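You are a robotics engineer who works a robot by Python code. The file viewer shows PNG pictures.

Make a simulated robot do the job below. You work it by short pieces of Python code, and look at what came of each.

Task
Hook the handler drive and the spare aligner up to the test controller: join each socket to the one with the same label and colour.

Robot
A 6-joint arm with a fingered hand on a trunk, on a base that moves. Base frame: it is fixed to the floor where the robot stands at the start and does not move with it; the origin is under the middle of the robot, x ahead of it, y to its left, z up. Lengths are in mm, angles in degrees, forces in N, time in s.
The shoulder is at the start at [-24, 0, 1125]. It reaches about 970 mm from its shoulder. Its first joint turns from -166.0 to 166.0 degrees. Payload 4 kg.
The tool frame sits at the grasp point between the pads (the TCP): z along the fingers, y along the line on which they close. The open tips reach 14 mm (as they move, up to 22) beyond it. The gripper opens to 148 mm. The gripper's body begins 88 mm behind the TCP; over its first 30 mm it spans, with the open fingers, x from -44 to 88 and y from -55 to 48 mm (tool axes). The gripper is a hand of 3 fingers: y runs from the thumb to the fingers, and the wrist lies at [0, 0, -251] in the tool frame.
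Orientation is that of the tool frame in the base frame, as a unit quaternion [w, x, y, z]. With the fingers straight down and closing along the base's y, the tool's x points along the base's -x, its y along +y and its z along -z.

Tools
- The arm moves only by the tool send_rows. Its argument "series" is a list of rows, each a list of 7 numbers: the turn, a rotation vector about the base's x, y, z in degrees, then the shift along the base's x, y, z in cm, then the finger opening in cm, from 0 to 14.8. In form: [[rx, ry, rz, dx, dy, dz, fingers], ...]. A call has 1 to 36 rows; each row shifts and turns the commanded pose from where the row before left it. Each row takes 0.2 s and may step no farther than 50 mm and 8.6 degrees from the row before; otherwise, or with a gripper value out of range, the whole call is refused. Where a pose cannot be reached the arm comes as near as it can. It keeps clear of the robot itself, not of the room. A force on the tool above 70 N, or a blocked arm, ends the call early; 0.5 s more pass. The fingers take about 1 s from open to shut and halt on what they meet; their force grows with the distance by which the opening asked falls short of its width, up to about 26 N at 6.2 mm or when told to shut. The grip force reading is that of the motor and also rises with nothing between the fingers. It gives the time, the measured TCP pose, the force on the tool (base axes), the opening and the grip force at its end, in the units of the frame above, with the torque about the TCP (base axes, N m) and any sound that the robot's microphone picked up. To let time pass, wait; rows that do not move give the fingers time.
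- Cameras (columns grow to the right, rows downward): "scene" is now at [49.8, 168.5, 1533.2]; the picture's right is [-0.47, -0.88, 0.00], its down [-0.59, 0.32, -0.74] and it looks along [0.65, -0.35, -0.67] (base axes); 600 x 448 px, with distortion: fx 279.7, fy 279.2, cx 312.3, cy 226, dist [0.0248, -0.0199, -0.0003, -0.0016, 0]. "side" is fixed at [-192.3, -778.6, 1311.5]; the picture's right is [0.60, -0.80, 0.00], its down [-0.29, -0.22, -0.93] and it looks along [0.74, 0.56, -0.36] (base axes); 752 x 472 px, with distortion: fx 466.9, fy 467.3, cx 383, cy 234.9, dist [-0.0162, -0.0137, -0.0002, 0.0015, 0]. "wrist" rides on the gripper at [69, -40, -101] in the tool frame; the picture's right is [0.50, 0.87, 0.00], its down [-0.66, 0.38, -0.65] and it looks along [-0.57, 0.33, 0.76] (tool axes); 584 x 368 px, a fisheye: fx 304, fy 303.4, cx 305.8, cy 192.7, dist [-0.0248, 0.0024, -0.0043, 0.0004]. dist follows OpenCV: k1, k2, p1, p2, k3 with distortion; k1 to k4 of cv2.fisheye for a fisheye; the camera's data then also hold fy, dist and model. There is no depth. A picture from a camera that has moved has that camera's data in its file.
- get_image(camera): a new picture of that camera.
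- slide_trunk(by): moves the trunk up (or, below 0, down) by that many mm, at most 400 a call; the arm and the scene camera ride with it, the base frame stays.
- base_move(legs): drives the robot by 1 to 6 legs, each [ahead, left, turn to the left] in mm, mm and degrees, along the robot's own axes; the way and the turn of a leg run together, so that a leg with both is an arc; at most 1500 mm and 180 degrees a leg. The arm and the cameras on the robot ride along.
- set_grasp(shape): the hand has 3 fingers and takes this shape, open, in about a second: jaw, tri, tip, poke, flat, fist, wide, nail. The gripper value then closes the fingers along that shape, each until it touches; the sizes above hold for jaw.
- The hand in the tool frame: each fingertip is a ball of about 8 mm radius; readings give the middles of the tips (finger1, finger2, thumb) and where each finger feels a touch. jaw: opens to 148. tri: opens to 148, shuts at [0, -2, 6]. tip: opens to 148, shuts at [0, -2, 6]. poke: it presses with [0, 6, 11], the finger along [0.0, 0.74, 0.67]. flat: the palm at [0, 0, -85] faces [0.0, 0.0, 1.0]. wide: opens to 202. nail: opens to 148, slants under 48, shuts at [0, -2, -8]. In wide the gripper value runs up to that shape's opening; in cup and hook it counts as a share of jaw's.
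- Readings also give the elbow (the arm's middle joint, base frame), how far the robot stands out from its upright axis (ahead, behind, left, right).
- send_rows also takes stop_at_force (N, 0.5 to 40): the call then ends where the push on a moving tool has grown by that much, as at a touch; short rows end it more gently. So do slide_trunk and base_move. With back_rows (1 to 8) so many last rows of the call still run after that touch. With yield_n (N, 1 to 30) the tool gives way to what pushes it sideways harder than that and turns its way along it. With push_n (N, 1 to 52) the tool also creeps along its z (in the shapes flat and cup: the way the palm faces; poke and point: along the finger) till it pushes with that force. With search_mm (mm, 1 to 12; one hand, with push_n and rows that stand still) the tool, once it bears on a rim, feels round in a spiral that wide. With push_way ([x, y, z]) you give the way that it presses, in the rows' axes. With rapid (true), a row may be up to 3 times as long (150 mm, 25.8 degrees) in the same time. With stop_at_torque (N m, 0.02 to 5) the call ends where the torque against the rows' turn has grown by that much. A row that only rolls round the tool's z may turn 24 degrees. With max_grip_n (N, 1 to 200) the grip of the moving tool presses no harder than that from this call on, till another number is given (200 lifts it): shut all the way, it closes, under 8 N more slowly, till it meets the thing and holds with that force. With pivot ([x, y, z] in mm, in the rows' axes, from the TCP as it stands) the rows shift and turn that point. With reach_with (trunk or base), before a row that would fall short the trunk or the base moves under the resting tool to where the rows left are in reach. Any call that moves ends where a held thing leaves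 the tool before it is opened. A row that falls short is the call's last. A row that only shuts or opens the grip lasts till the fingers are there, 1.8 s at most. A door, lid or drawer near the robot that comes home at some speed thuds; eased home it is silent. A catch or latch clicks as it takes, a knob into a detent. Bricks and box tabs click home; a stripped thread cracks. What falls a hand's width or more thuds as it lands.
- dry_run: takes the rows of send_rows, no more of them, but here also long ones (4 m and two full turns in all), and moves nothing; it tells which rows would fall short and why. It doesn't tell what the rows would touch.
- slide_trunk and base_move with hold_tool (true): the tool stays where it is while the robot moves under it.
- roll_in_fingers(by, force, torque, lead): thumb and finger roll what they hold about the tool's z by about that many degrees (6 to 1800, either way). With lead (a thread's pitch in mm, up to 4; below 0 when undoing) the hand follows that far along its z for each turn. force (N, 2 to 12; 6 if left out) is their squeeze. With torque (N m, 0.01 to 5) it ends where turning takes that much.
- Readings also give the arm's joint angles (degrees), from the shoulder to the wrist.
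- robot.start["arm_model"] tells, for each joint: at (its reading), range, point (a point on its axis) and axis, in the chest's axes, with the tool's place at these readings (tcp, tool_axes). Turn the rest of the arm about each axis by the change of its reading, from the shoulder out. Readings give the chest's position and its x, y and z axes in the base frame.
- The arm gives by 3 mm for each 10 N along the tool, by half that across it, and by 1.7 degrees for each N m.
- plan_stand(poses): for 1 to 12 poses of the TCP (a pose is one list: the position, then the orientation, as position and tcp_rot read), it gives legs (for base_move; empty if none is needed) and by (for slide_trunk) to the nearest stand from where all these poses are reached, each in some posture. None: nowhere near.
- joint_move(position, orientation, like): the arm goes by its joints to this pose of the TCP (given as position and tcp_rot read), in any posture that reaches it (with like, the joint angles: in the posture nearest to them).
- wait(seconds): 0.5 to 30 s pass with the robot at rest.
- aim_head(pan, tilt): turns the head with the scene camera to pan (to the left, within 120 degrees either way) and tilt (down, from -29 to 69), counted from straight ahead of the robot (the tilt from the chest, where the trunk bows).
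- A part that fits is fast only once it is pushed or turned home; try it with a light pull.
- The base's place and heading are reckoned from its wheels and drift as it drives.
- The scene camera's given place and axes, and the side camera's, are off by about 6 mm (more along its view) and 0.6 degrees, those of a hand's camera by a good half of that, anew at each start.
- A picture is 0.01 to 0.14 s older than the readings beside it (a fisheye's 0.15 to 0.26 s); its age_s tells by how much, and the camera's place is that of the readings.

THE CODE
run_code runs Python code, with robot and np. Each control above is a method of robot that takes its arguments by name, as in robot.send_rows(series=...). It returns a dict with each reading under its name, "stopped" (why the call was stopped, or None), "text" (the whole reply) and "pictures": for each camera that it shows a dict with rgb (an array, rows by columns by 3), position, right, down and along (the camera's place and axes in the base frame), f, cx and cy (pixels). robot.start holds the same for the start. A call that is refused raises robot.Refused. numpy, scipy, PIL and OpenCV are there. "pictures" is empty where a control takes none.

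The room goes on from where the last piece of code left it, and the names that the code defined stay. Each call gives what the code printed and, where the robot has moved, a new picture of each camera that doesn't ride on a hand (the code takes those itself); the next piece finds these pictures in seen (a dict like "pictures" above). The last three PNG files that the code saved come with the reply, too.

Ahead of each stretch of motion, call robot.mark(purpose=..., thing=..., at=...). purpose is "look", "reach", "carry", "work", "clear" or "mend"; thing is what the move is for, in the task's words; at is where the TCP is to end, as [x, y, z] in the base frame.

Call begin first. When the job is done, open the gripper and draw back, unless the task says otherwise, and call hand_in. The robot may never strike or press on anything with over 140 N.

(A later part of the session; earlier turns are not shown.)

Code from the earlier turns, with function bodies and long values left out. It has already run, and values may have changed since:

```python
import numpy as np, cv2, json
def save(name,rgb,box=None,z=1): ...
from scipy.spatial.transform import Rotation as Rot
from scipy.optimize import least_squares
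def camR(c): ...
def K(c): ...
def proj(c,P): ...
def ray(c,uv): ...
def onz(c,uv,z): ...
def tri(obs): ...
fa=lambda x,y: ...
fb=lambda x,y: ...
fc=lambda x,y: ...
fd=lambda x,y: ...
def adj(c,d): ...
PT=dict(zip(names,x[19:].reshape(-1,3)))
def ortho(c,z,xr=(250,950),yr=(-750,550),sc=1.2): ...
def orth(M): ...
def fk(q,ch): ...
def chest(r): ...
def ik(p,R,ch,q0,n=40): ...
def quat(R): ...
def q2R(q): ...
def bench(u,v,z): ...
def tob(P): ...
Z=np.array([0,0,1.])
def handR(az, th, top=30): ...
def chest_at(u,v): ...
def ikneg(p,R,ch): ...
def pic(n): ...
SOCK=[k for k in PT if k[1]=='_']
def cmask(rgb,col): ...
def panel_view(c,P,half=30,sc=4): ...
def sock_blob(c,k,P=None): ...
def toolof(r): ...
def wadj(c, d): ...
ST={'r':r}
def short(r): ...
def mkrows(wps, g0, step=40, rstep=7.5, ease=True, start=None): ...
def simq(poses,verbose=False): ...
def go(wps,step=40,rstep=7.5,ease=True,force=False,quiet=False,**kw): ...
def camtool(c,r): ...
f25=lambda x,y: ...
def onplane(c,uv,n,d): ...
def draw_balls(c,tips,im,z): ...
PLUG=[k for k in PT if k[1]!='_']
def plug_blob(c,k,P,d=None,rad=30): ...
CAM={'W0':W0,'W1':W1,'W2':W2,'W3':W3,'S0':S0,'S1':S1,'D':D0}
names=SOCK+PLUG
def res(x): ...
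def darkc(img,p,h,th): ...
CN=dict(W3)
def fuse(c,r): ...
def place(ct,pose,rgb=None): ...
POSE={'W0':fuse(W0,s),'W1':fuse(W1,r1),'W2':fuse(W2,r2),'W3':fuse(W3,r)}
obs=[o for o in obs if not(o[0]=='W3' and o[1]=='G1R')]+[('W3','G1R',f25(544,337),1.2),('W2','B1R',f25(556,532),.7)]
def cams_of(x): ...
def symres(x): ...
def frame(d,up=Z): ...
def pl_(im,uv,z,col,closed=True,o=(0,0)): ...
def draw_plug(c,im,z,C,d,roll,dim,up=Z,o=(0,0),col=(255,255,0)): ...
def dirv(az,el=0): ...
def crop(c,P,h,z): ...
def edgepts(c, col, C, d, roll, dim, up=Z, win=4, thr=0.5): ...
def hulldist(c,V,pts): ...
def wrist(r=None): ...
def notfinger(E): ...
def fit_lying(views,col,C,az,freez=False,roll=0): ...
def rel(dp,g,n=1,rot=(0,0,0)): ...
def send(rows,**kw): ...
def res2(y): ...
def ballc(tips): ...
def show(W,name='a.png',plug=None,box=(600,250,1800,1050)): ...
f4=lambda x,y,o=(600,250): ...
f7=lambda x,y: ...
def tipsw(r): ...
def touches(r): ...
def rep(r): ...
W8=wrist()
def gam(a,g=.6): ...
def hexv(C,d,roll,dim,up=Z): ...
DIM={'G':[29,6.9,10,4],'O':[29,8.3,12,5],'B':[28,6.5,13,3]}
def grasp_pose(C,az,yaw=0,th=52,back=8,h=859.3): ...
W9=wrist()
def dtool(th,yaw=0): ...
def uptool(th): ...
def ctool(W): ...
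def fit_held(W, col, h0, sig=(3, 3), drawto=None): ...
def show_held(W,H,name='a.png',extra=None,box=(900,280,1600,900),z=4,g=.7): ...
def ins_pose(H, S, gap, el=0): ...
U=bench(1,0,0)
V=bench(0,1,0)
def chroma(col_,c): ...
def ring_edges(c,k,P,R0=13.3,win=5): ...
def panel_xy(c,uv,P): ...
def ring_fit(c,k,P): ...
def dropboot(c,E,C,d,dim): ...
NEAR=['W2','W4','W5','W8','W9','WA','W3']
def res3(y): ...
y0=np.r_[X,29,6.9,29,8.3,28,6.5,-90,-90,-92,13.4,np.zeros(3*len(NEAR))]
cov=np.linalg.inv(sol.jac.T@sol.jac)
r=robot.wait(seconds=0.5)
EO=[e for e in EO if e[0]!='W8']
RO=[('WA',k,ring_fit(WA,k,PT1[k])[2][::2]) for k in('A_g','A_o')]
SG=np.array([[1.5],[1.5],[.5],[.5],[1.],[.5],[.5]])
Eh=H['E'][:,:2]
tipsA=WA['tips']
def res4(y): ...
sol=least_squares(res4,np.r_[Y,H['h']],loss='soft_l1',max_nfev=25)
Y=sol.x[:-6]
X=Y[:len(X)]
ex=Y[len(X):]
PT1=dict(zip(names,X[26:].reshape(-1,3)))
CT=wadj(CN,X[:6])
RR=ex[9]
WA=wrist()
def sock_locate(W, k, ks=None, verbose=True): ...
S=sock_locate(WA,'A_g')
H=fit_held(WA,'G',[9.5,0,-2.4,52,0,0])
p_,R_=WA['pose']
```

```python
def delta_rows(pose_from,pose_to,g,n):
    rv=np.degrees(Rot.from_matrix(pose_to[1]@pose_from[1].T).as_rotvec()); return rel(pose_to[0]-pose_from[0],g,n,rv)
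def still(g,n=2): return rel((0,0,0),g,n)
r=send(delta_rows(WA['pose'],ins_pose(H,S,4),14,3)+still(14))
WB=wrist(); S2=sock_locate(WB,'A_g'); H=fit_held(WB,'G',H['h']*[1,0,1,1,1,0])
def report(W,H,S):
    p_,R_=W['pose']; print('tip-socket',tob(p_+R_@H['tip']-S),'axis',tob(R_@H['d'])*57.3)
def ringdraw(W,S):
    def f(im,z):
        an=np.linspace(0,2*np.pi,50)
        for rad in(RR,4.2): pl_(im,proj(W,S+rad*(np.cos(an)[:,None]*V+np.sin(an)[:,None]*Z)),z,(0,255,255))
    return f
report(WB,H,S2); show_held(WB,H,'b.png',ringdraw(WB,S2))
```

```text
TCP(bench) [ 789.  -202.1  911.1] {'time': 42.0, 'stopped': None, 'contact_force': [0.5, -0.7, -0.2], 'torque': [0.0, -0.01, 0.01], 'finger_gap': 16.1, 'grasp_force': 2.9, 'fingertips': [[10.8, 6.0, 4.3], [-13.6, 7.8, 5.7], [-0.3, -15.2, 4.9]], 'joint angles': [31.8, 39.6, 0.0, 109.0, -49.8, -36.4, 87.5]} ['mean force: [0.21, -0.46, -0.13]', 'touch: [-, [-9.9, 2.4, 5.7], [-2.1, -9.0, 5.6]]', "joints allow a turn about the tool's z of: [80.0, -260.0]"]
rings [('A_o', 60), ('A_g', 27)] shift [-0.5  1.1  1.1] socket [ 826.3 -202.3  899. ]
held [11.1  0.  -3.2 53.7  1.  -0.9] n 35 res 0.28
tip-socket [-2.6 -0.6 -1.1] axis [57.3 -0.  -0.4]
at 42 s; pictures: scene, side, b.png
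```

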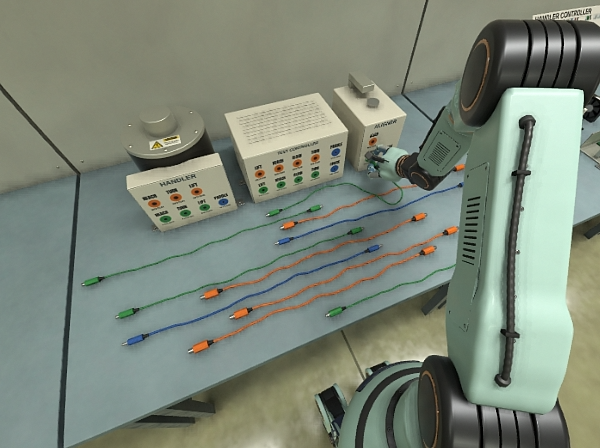

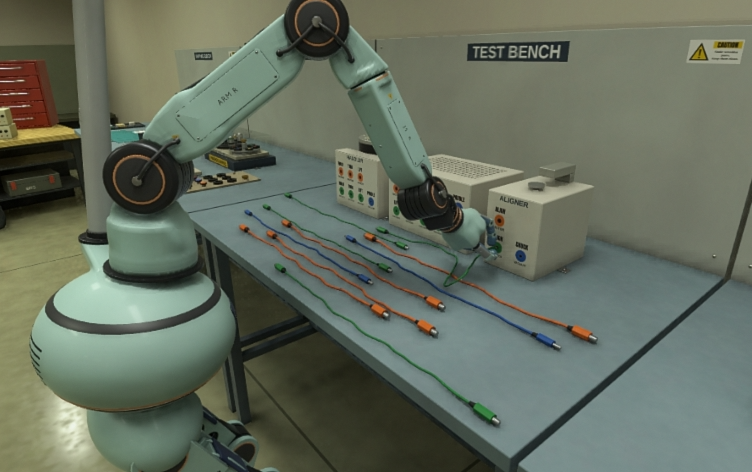

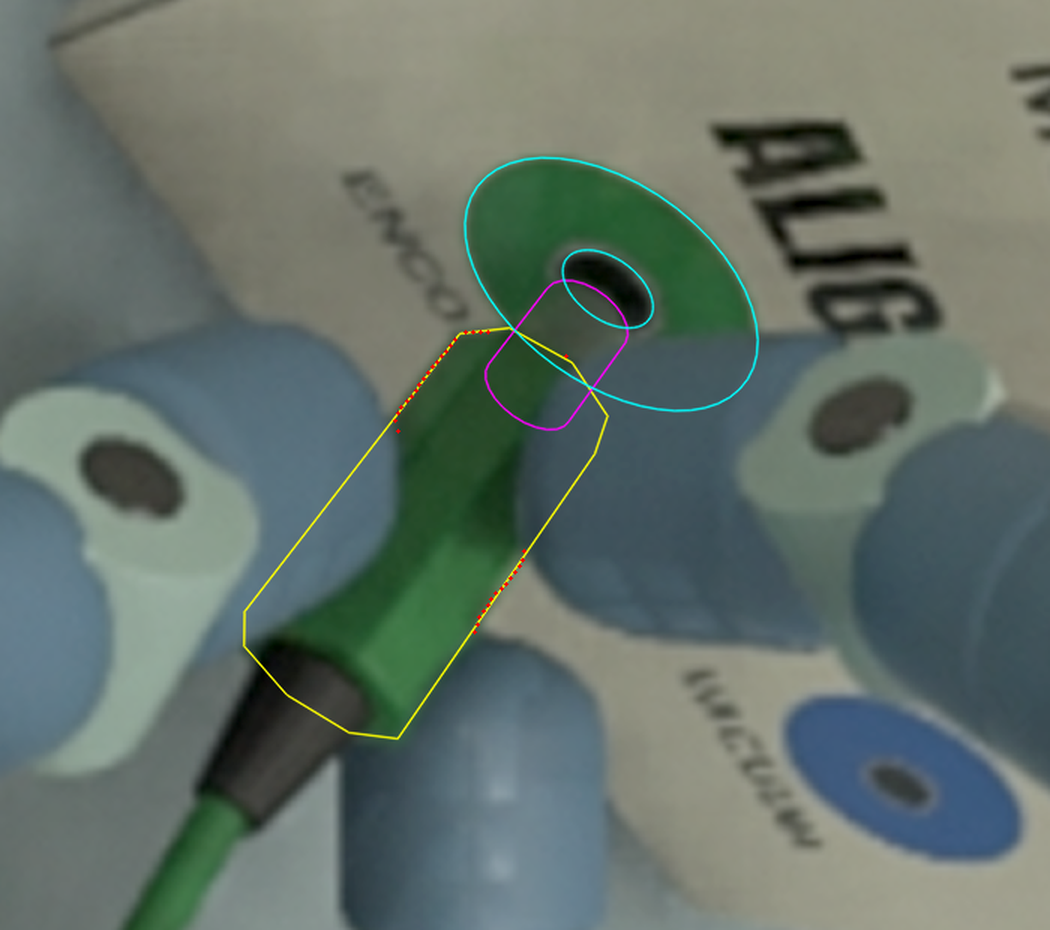

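```python
robot.mark(purpose='work',thing='green lead, aligner ALIGN socket',at=[float(a) for a in ins_pose(H,S2,-9.5)[0]])
r=send(rel(bench(1,.6,1.1),14)+rel(U*12,14,8),stop_at_force=2.5); rep(r)
r=robot.wait(seconds=.5); ST['r']=r; short(r)
WC=wrist(); S3=sock_locate(WC,'A_g'); H2=fit_held(WC,'G',H['h']*[1,0,1,1,1,0]); report(WC,H2,S3); show_held(WC,H2,'b.png',ringdraw(WC,S3))
```

```text
TCP(bench) [ 793.8 -202.3  911. ] {'time': 43.8, 'stopped': "stopped in row 6: the force on the tool changed by as much as was asked; the commanded pose now lies on the row's line, as far along as the tool got", 'contact_force': [-1.2, -0.6, -0.3], 'torque': [-0.02, 0.01, 0.03], 'finger_gap': 16.1, 'grasp_force': 2.8, 'fingertips': [[10.8, 6.0, 4.3], [-13.6, 7.8, 5.7], [-0.3, -15.2, 4.9]], 'joint angles': [31.5, 39.8, 0.0, 108.1, -50.0, -35.8, 88.1]} ['touch: [-, [-9.5, 2.9, 6.4], [-2.6, -9.2, 6.3]]', "joints allow a turn about the tool's z of: [80.0, -260.0]", "stopped in row 6: the force on the tool changed by as much as was asked; the commanded pose now lies on the row's line, as far along as the tool got"]
  tips [[804.6, -202.3, 918.3], [793.4, -215.8, 901.2], [793.3, -189.2, 901.8]] touch rel [None, [1.3, 6.3, 0.5], [1.6, -6.4, -0.1]]
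TCP(bench) [ 793.8 -202.3  910.9] {'time': 44.3, 'stopped': None, 'contact_force': [-0.2, -0.2, -0.4], 'torque': [0.02, 0.0, 0.02], 'finger_gap': 16.1, 'grasp_force': 3.1, 'fingertips': [[10.8, 6.0, 4.3], [-13.6, 7.8, 5.7], [-0.3, -15.2, 4.9]], 'joint angles': [31.5, 39.8, 0.0, 108.1, -50.0, -35.8, 88.1]} ['mean force: [0.04, -0.12, 0.12]', 'touch: [-, [-9.1, 3.0, 6.6], [-3.6, -9.6, 6.4]]']
rings [('A_o', 60), ('A_g', 23)] shift [-0.7  1.5  1. ] socket [ 826.1 -201.9  898.9]
held [11.  -0.  -2.8 54.2  2.6 -1.4] n 32 res 0.17
tip-socket [ 2.3 -0.  -0.3] axis [57.3  1.5 -0.9]
at 44 s; pictures: scene, side, b.png
```

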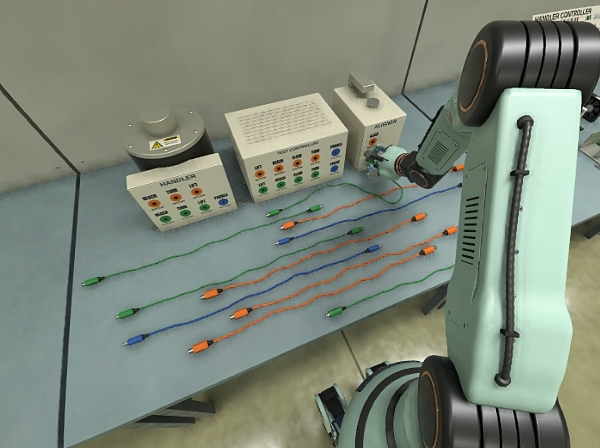

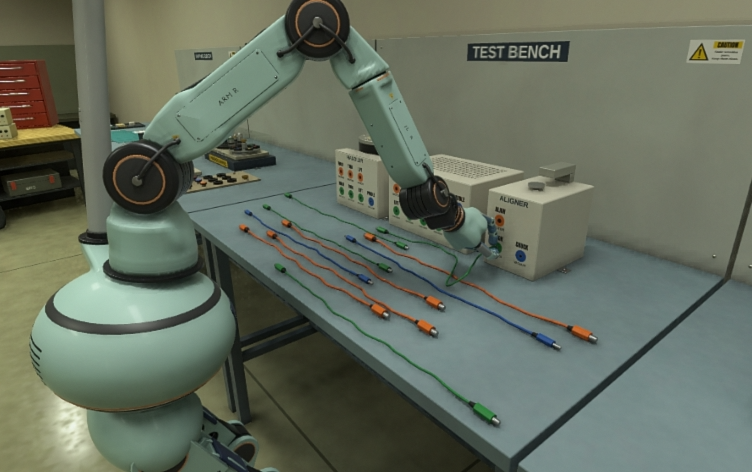

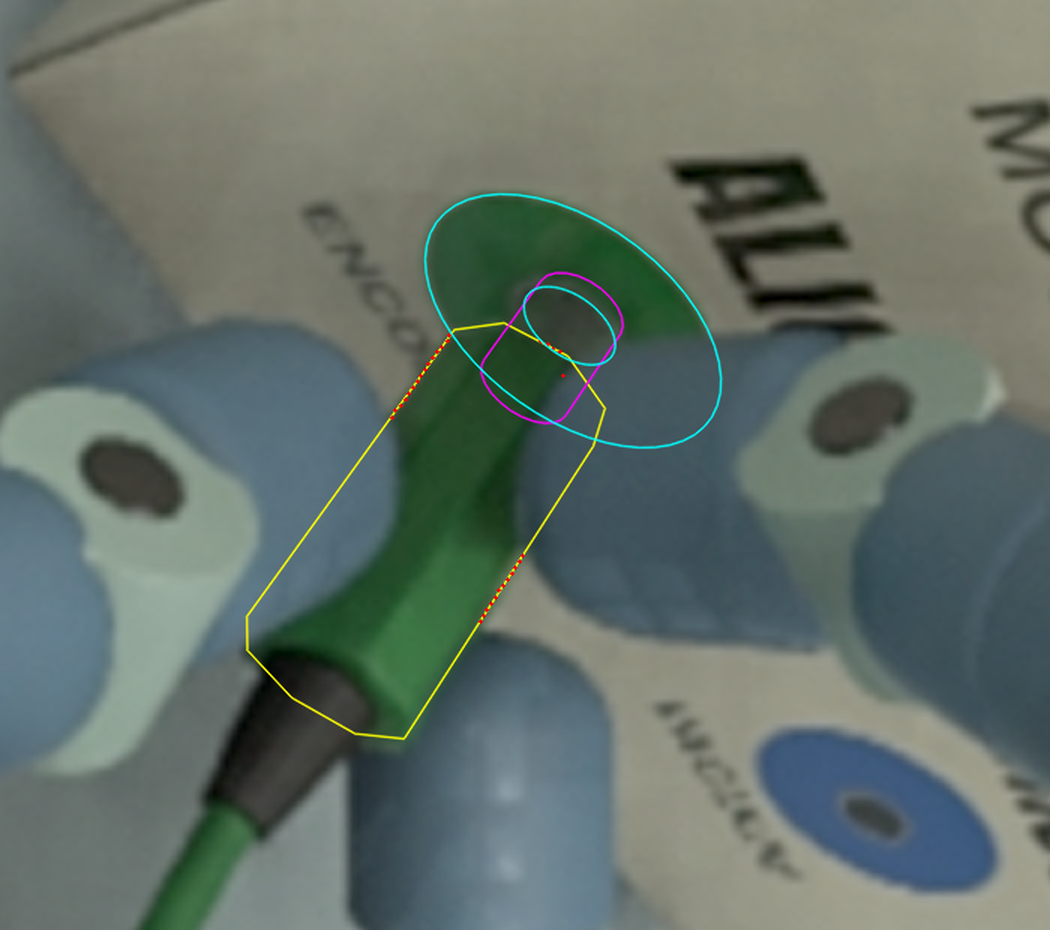

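```python
r=send(rel(U*9,14,8),stop_at_force=4.5); rep(r)
r=robot.wait(seconds=.5); ST['r']=r; short(r)
WC=wrist(); S3=sock_locate(WC,'A_g'); H2=fit_held(WC,'G',H['h']*[1,0,1,1,1,0]); report(WC,H2,S3); show_held(WC,H2,'b.png',ringdraw(WC,S3))
```

```text
TCP(bench) [ 800.9 -202.7  912.1] {'time': 46.3, 'stopped': None, 'contact_force': [-1.9, -0.1, -0.2], 'torque': [0.01, 0.02, -0.02], 'finger_gap': 16.6, 'grasp_force': 2.7, 'fingertips': [[10.8, 6.0, 4.3], [-12.9, 7.7, 5.4], [0.0, -14.1, 5.0]], 'joint angles': [31.0, 40.3, 0.0, 106.7, -50.4, -35.0, 89.1]} ['touch: [-, [-9.9, 2.4, 5.2], [-2.2, -8.7, 4.6]]', "joints allow a turn about the tool's z of: [80.0, -260.0]"]
  tips [[811.7, -202.7, 919.4], [800.6, -215.8, 903.0], [800.9, -190.4, 903.5]] touch rel [None, [-0.1, 6.1, 0.1], [0.0, -5.8, 0.9]]
TCP(bench) [ 802.2 -201.2  912.1] {'time': 46.8, 'stopped': None, 'contact_force': [-2.7, 0.4, 0.8], 'torque': [0.05, 0.01, 0.0], 'finger_gap': 16.6, 'grasp_force': 2.4, 'fingertips': [[10.8, 6.0, 4.3], [-12.9, 7.7, 5.4], [0.0, -14.1, 5.0]], 'joint angles': [30.9, 40.3, 0.0, 106.6, -50.3, -34.9, 89.1]} ['mean force: [-1.93, -0.05, 0.19]', 'touch: [-, [-9.4, 2.9, 4.5], [-3.5, -9.9, 4.9]]']
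rings [('A_o', 50)] shift [-0.5  1.3  0.7] socket [ 826.4 -202.1  898.6]
held [13.1  0.1 -3.8 49.8  6.6 -2.7] n 30 res 0.46
tip-socket [13.   3.1  2.6] axis [56.9  5.5  3.5]
at 47 s; pictures: scene, side, b.png
```

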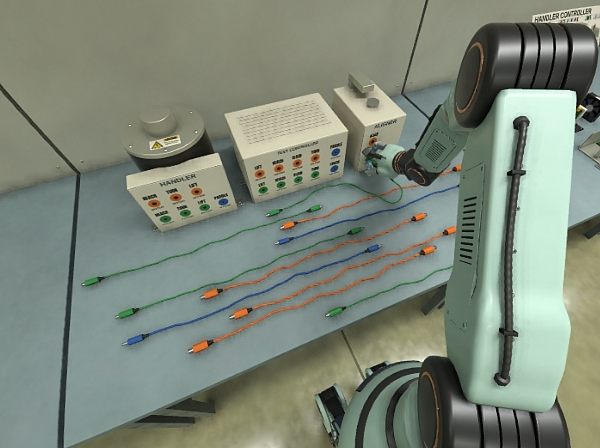

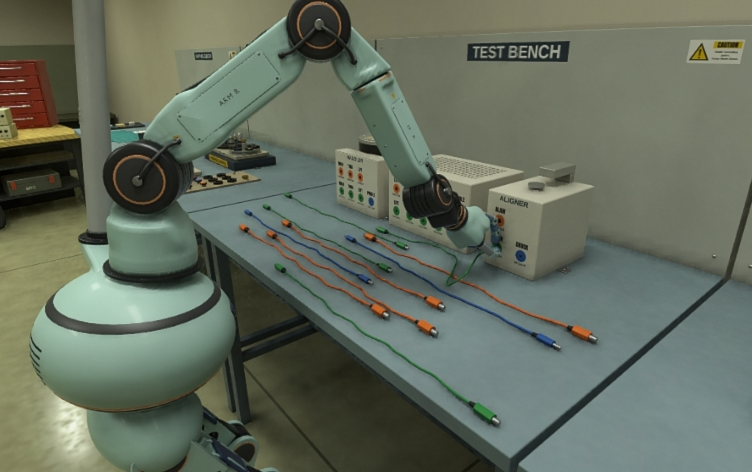

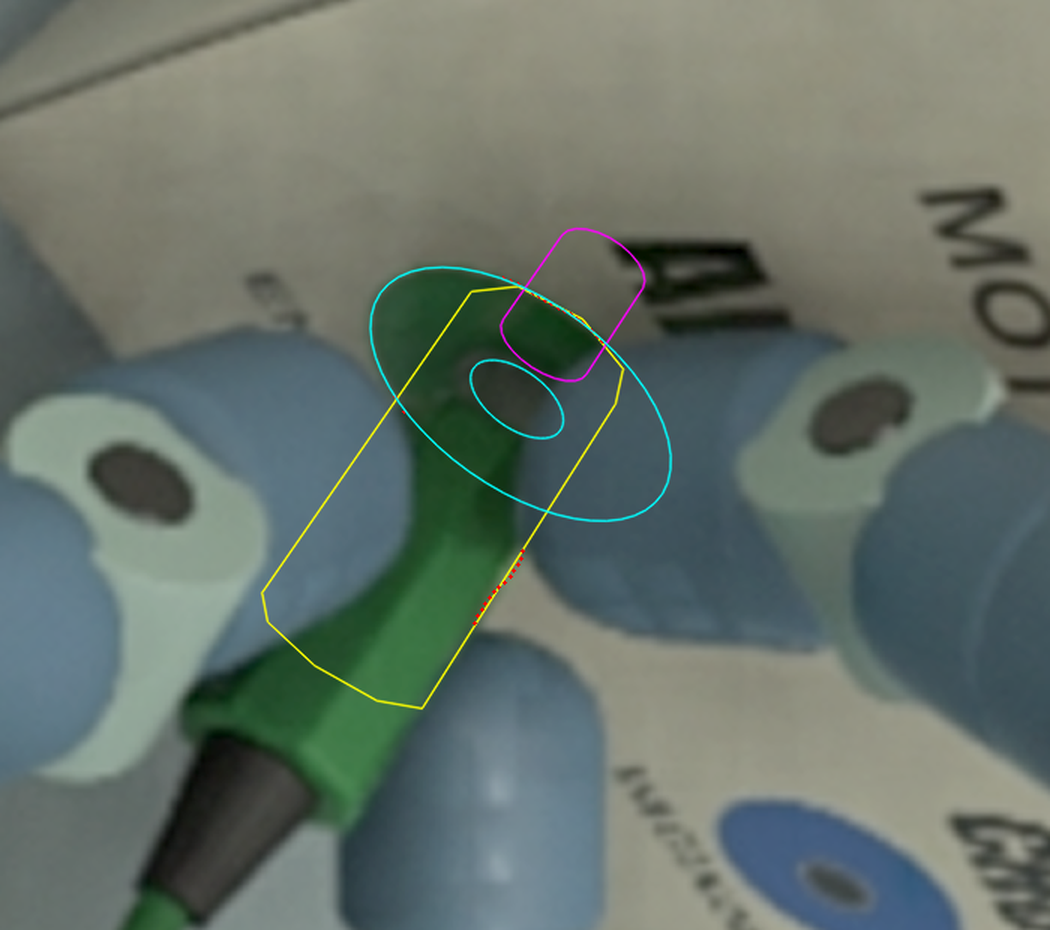

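```python
def zoom(W,name,box=(240,95,360,215),z=8,g=.5,n=3):
    a=np.mean([W['rgb']]+[pic('wrist')['rgb'] for _ in range(n)],0); save(name,gam(a,g),box,z)
zoom(WC,'a.png')
r=send(still(14,3),max_grip_n=6); rep(r)
if r['fingertips'][2][1]<-12:
    r=send(rel(U*3,14,4)+still(14,2),stop_at_force=6); rep(r)
WC=wrist(); zoom(WC,'b.png')
```

```text
TCP(bench) [ 802.  -201.3  912.2] {'time': 47.9, 'stopped': None, 'contact_force': [-2.0, -0.5, 0.8], 'torque': [-0.02, 0.02, 0.0], 'finger_gap': 14.0, 'grasp_force': 3.4, 'fingertips': [[7.1, 4.3, 3.4], [-10.6, 6.9, 5.0], [-0.5, -12.3, 5.7]], 'joint angles': [30.9, 40.3, 0.0, 106.6, -50.3, -34.9, 89.1]} ['mean force: [-2.05, 0.22, -0.07]', 'touch: [-, [-8.8, 2.8, 4.7], [-1.9, -7.8, 4.7]]', "joints allow a turn about the tool's z of: [80.0, -260.0]"]
  tips [[809.7, -201.6, 916.8], [802.4, -212.5, 904.6], [802.8, -190.9, 903.6]] touch rel [None, [-0.4, 4.5, -0.2], [-0.3, -4.6, 1.4]]
TCP(bench) [ 804.  -202.3  911.7] {'time': 49.6, 'stopped': None, 'contact_force': [-2.1, 0.6, 0.9], 'torque': [0.01, 0.0, 0.01], 'finger_gap': 13.5, 'grasp_force': 2.1, 'fingertips': [[10.1, 6.3, 4.0], [-12.3, 7.8, 5.9], [-0.2, -14.4, 6.9]], 'joint angles': [30.7, 40.5, 0.0, 106.0, -50.6, -34.6, 89.6]} ['mean force: [-2.68, 0.4, 0.0]', 'touch: [-, [-10.4, 2.9, 5.9], [-2.3, -9.4, 6.1]]', "joints allow a turn about the tool's z of: [80.0, -260.0]"]
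  tips [[814.3, -203.0, 918.8], [804.5, -215.2, 902.7], [805.4, -189.9, 901.7]] touch rel [None, [-0.4, 5.2, -0.6], [-0.3, -5.4, 1.0]]
at 50 s; pictures: scene, side, a.png, b.png
```

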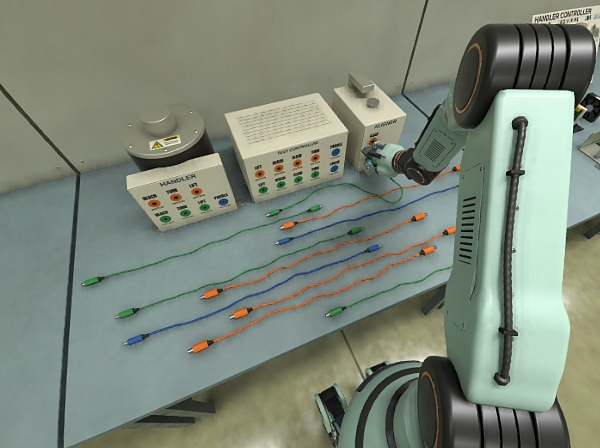

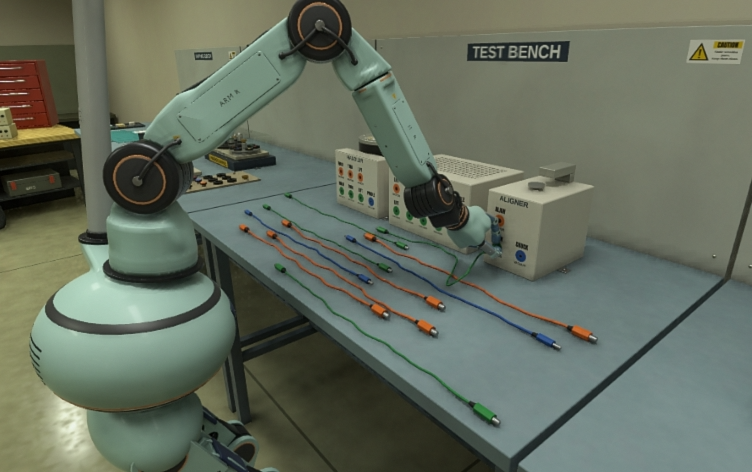

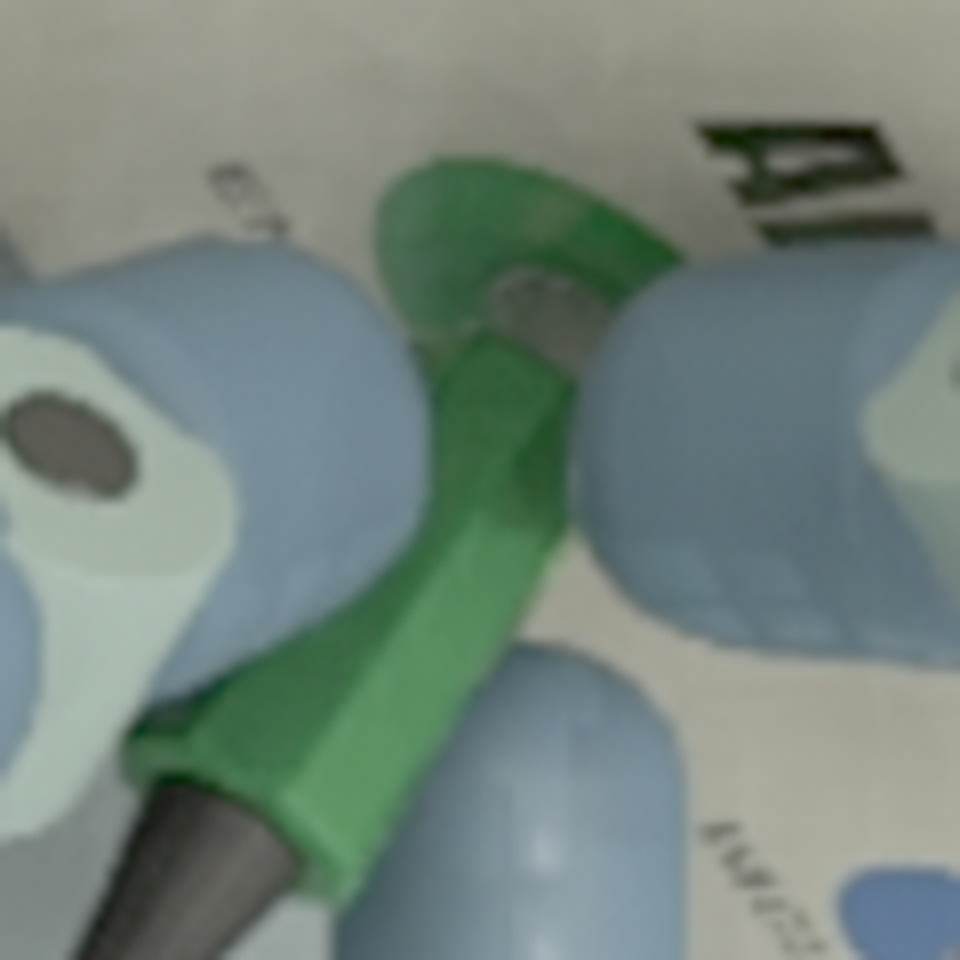

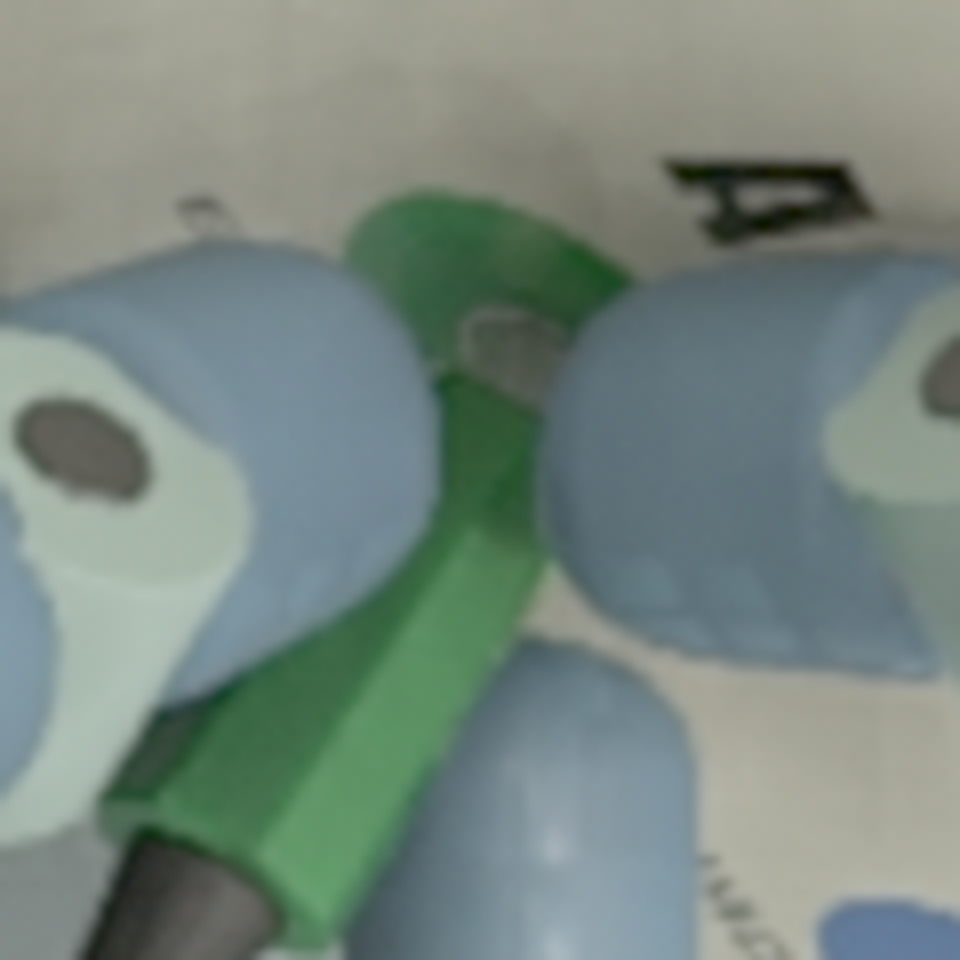

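```python
r=send(still(6,3),max_grip_n=7); rep(r)
r=robot.wait(seconds=.5); ST['r']=r; short(r); rep(r)
WC=wrist(); zoom(WC,'a.png')
```

```text
TCP(bench) [ 804.2 -202.4  911.7] {'time': 50.6, 'stopped': None, 'contact_force': [-2.3, 0.0, 0.0], 'torque': [-0.01, 0.02, -0.05], 'finger_gap': 12.2, 'grasp_force': 3.1, 'fingertips': [[6.8, 4.2, 3.2], [-11.4, 7.2, 5.7], [0.0, -13.3, 5.0]], 'joint angles': [30.7, 40.5, 0.0, 106.0, -50.6, -34.6, 89.6]} ['mean force: [-1.88, -0.17, 0.01]', 'touch: [-, [-9.2, 2.8, 5.6], [-2.3, -9.3, 5.7]]', "joints allow a turn about the tool's z of: [80.0, -260.0]"]
  tips [[811.6, -202.8, 916.2], [804.8, -214.3, 903.2], [804.5, -190.8, 903.4]] touch rel [None, [-0.2, 4.9, -0.2], [0.5, -4.6, -0.4]]
TCP(bench) [ 804.2 -202.4  911.8] {'time': 51.1, 'stopped': None, 'contact_force': [-2.1, 0.1, 0.9], 'torque': [-0.01, 0.02, 0.0], 'finger_gap': 11.7, 'grasp_force': 3.2, 'fingertips': [[8.5, 5.1, 4.4], [-11.6, 8.3, 5.9], [0.1, -13.7, 5.4]], 'joint angles': [30.7, 40.5, 0.0, 106.0, -50.6, -34.6, 89.6]} ['mean force: [-1.61, -0.04, 0.51]', 'touch: [-, [-9.5, 3.1, 6.4], [-2.1, -8.9, 5.7]]']
  tips [[813.7, -202.7, 917.1], [805.2, -215.4, 903.5], [804.7, -190.4, 903.2]] touch rel [None, [0.0, 5.6, -0.9], [0.4, -5.3, 0.2]]
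at 51 s; pictures: scene, side, a.png
```

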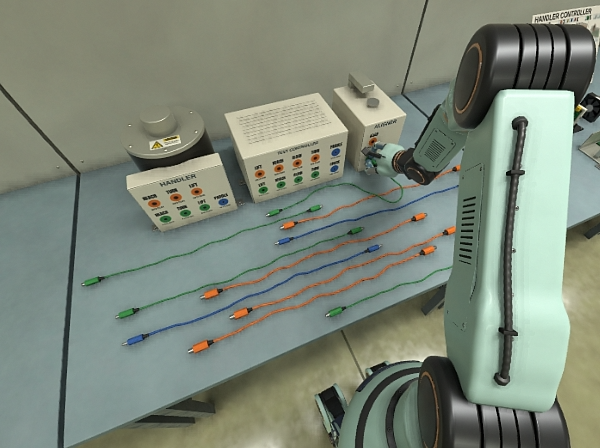

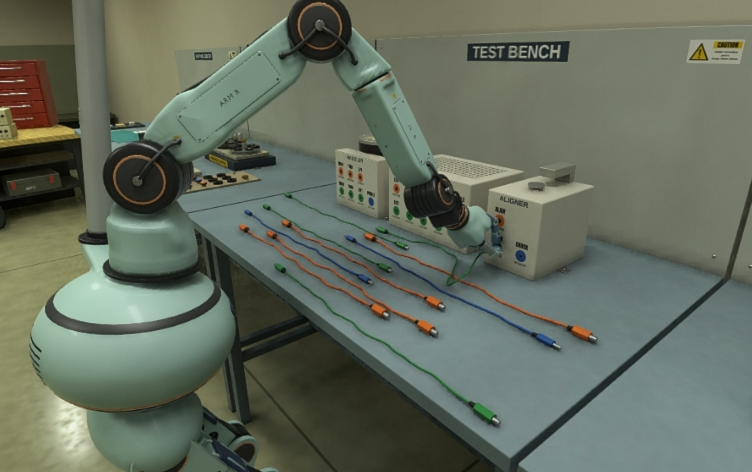

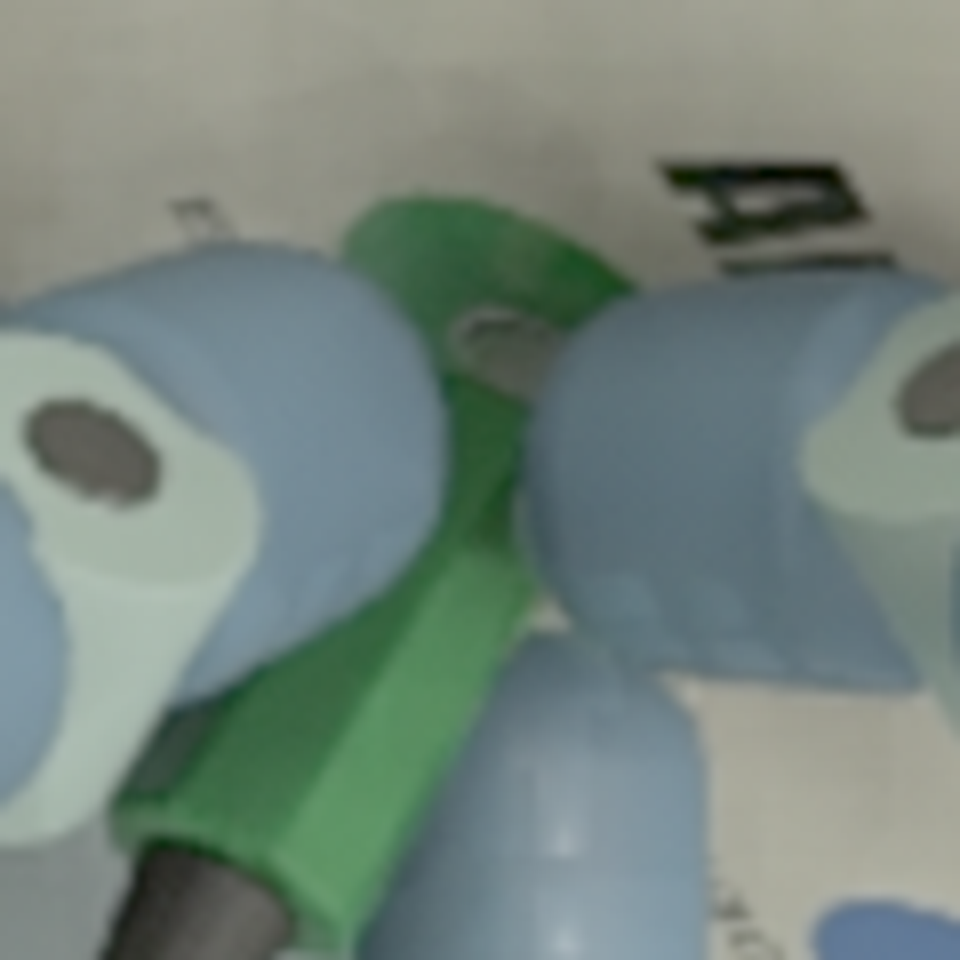

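```python
r=send(still(0,3),max_grip_n=10); rep(r)
r=robot.wait(seconds=.5); ST['r']=r; short(r); rep(r)
WC=wrist(); zoom(WC,'a.png')
```

```text
TCP(bench) [ 804.3 -202.4  911.6] {'time': 51.9, 'stopped': None, 'contact_force': [-2.0, -0.8, 0.3], 'torque': [0.01, 0.04, 0.0], 'finger_gap': 12.6, 'grasp_force': 4.5, 'fingertips': [[6.8, 4.1, 2.9], [-11.6, 8.3, 5.9], [-0.1, -12.5, 5.0]], 'joint angles': [30.7, 40.5, 0.0, 106.0, -50.6, -34.6, 89.5]} ['mean force: [-1.31, -0.07, 0.68]', 'touch: [-, [-9.0, 3.0, 5.0], [-2.3, -9.4, 6.2]]', "joints allow a turn about the tool's z of: [80.0, -260.0]"]
  tips [[811.4, -202.7, 916.2], [805.3, -215.3, 903.3], [804.8, -191.6, 903.6]] touch rel [None, [-0.8, 5.9, 0.2], [0.7, -3.8, -1.0]]
TCP(bench) [ 804.3 -202.4  911.6] {'time': 52.4, 'stopped': None, 'contact_force': [-1.8, 0.0, 0.1], 'torque': [0.03, 0.02, 0.02], 'finger_gap': 12.6, 'grasp_force': 4.3, 'fingertips': [[6.8, 4.1, 2.9], [-11.6, 8.3, 5.9], [-0.1, -12.5, 5.0]], 'joint angles': [30.7, 40.5, 0.0, 106.0, -50.6, -34.6, 89.5]} ['mean force: [-1.26, 0.2, 0.5]', 'touch: [-, [-9.0, 2.7, 6.4], [-2.1, -9.1, 5.5]]']
  tips [[811.4, -202.7, 916.2], [805.3, -215.3, 903.3], [804.8, -191.6, 903.6]] touch rel [None, [0.2, 6.1, -0.7], [0.3, -3.9, -0.3]]
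at 52 s; pictures: scene, side, a.png
```

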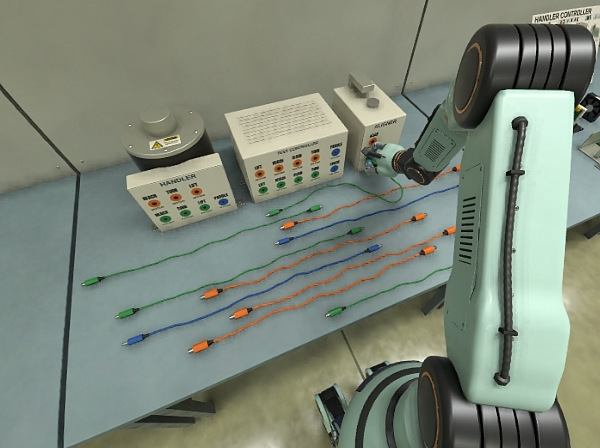

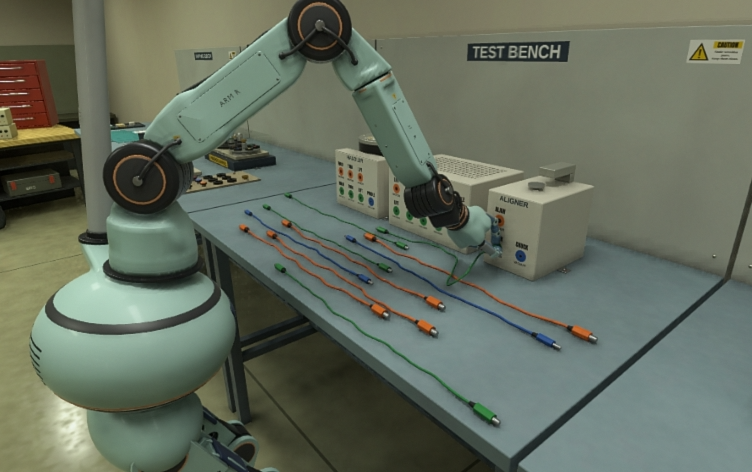

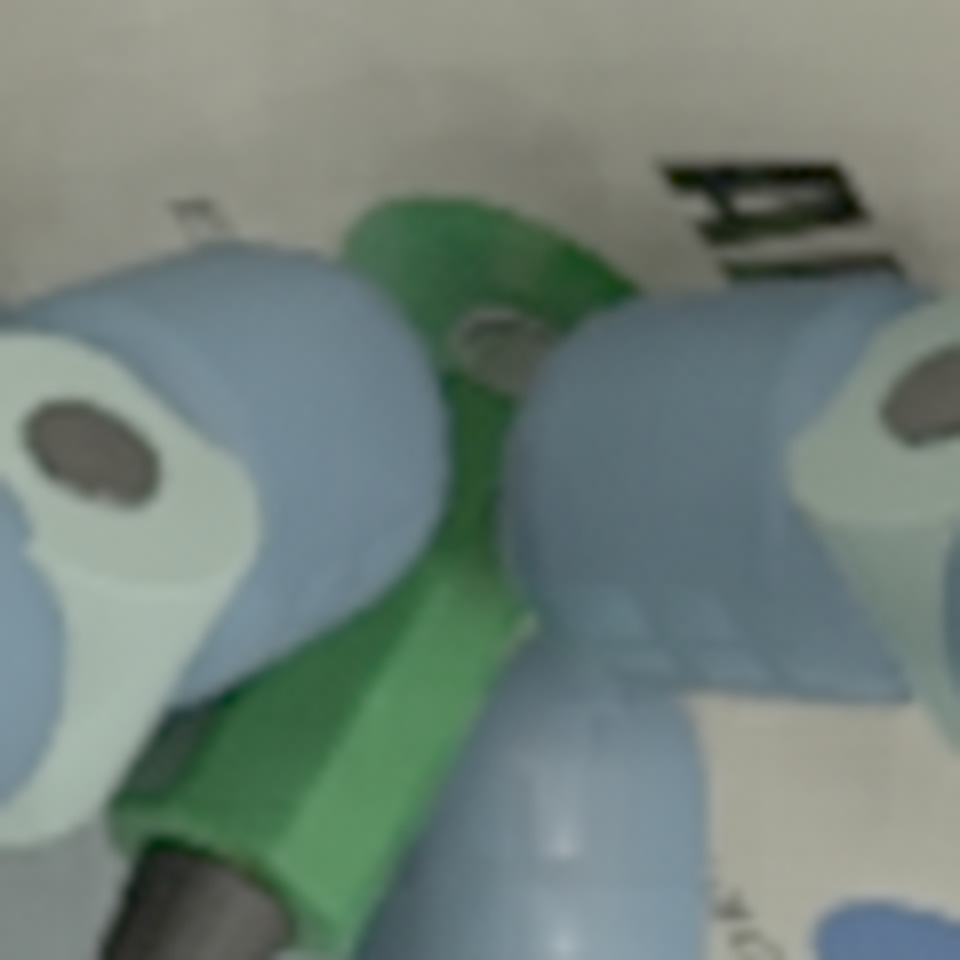

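```python
r=send(still(0,3),max_grip_n=18); rep(r)
WC=wrist(); zoom(WC,'a.png')
if r['finger_gap']>8:
    r=send(rel(U*3,0,4)+still(0,2),stop_at_force=10); rep(r)
    WC=wrist(); zoom(WC,'b.png')
```

```text
TCP(bench) [ 804.3 -202.3  912.1] {'time': 53.5, 'stopped': None, 'contact_force': [-1.6, 0.3, 0.5], 'torque': [-0.02, 0.0, -0.02], 'finger_gap': 10.6, 'grasp_force': 12.7, 'fingertips': [[3.0, 1.7, 1.9], [-11.2, 7.6, 6.3], [-0.3, -12.3, 4.8]], 'joint angles': [30.7, 40.5, 0.0, 106.0, -50.5, -34.6, 89.5]} ['mean force: [-1.33, -0.01, 0.55]', 'touch: [[0.3, 2.8, 10.4], [-9.7, 2.9, 6.5], [-2.5, -8.2, 6.3]]', "joints allow a turn about the tool's z of: [80.0, -260.0]"]
  tips [[807.9, -202.3, 913.7], [805.6, -214.4, 903.6], [804.5, -191.7, 904.1]] touch rel [[5.7, -2.4, -6.5], [-0.4, 4.8, -0.9], [1.2, -4.7, -0.8]]
TCP(bench) [ 806.8 -201.9  912.1] {'time': 54.9, 'stopped': None, 'contact_force': [-4.0, -0.3, 2.4], 'torque': [0.0, 0.03, -0.09], 'finger_gap': 10.7, 'grasp_force': 17.9, 'fingertips': [[0.8, 0.6, 0.1], [-7.8, 7.7, 5.4], [-0.1, -10.0, 4.3]], 'joint angles': [30.6, 40.7, 0.0, 105.6, -50.6, -34.4, 89.7]} ['mean force: [-3.39, 0.49, 1.82]', 'touch: [-, [-7.2, 4.6, 8.7], [-1.4, -5.7, 5.0]]', "joints allow a turn about the tool's z of: [80.0, -260.0]"]
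  tips [[807.5, -202.0, 912.8], [809.1, -212.5, 906.5], [807.4, -193.2, 905.5]] touch rel [None, [2.1, 2.9, -2.8], [1.1, -4.4, 0.4]]
at 55 s; pictures: scene, side, a.png, b.png
```

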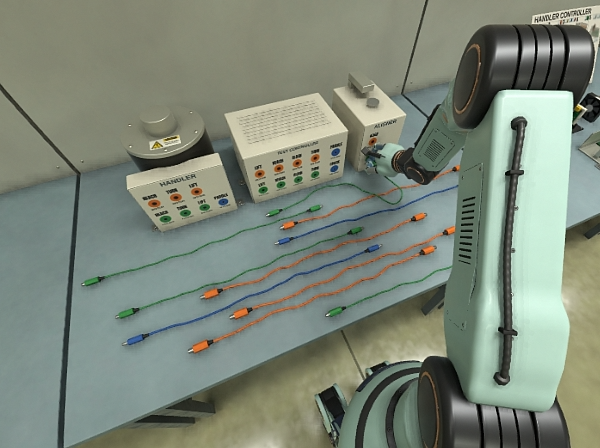

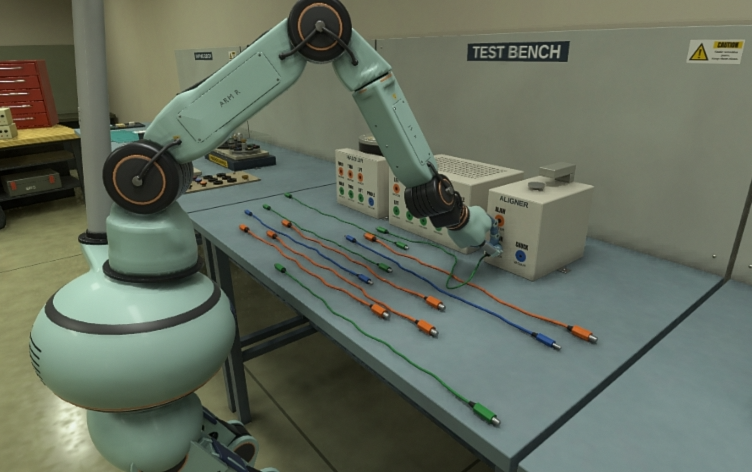

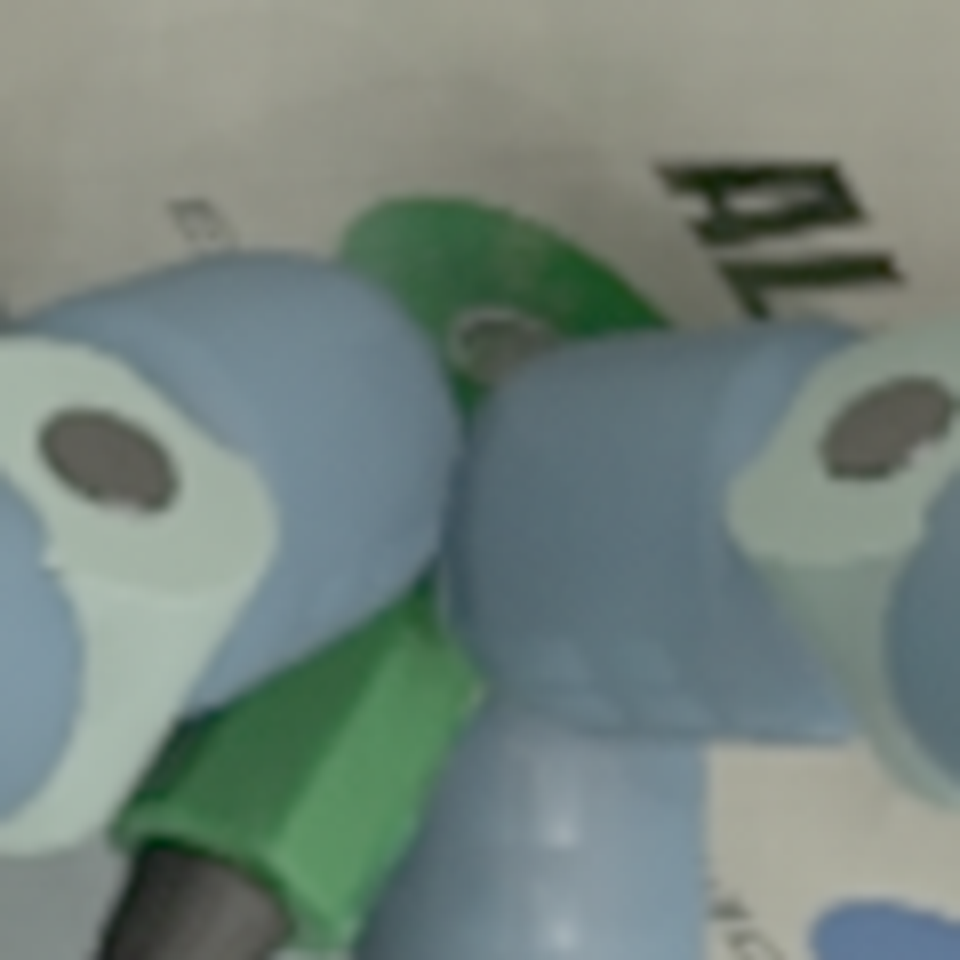

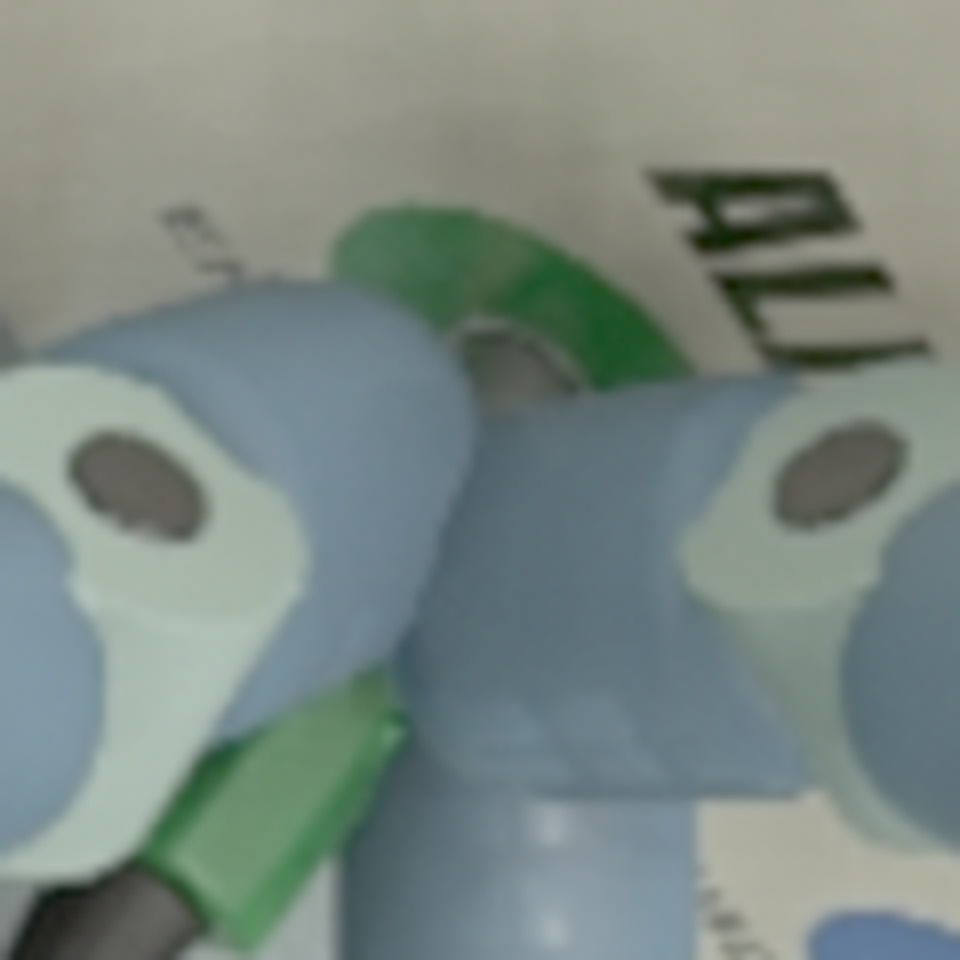

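```python
r=send(still(0,2),max_grip_n=6); rep(r)
WC=wrist(); zoom(WC,'a.png',(220,100,360,250),6)
a=np.mean([pic('side')['rgb'] for _ in range(4)],0); save('b.png',gam(a,.7),(450,215,530,290),12)
```

```text
TCP(bench) [ 806.9 -201.4  912.3] {'time': 55.7, 'stopped': None, 'contact_force': [-4.8, 1.0, 2.5], 'torque': [-0.01, 0.05, -0.03], 'finger_gap': 9.8, 'grasp_force': 7.0, 'fingertips': [[1.4, 1.8, 0.5], [-7.8, 7.7, 5.4], [-0.1, -10.0, 4.3]], 'joint angles': [30.6, 40.6, 0.0, 105.7, -50.6, -34.3, 89.8]} ['mean force: [-4.35, 0.36, 2.29]', 'touch: [-, [-7.5, 4.1, 8.8], [-2.3, -5.5, 6.5]]', "joints allow a turn about the tool's z of: [80.0, -260.0]"]
  tips [[808.5, -202.3, 913.7], [809.2, -212.0, 906.7], [807.5, -192.8, 905.7]] touch rel [None, [1.9, 3.2, -3.3], [1.9, -5.0, -1.1]]
at 56 s; pictures: scene, side, a.png, b.png
```

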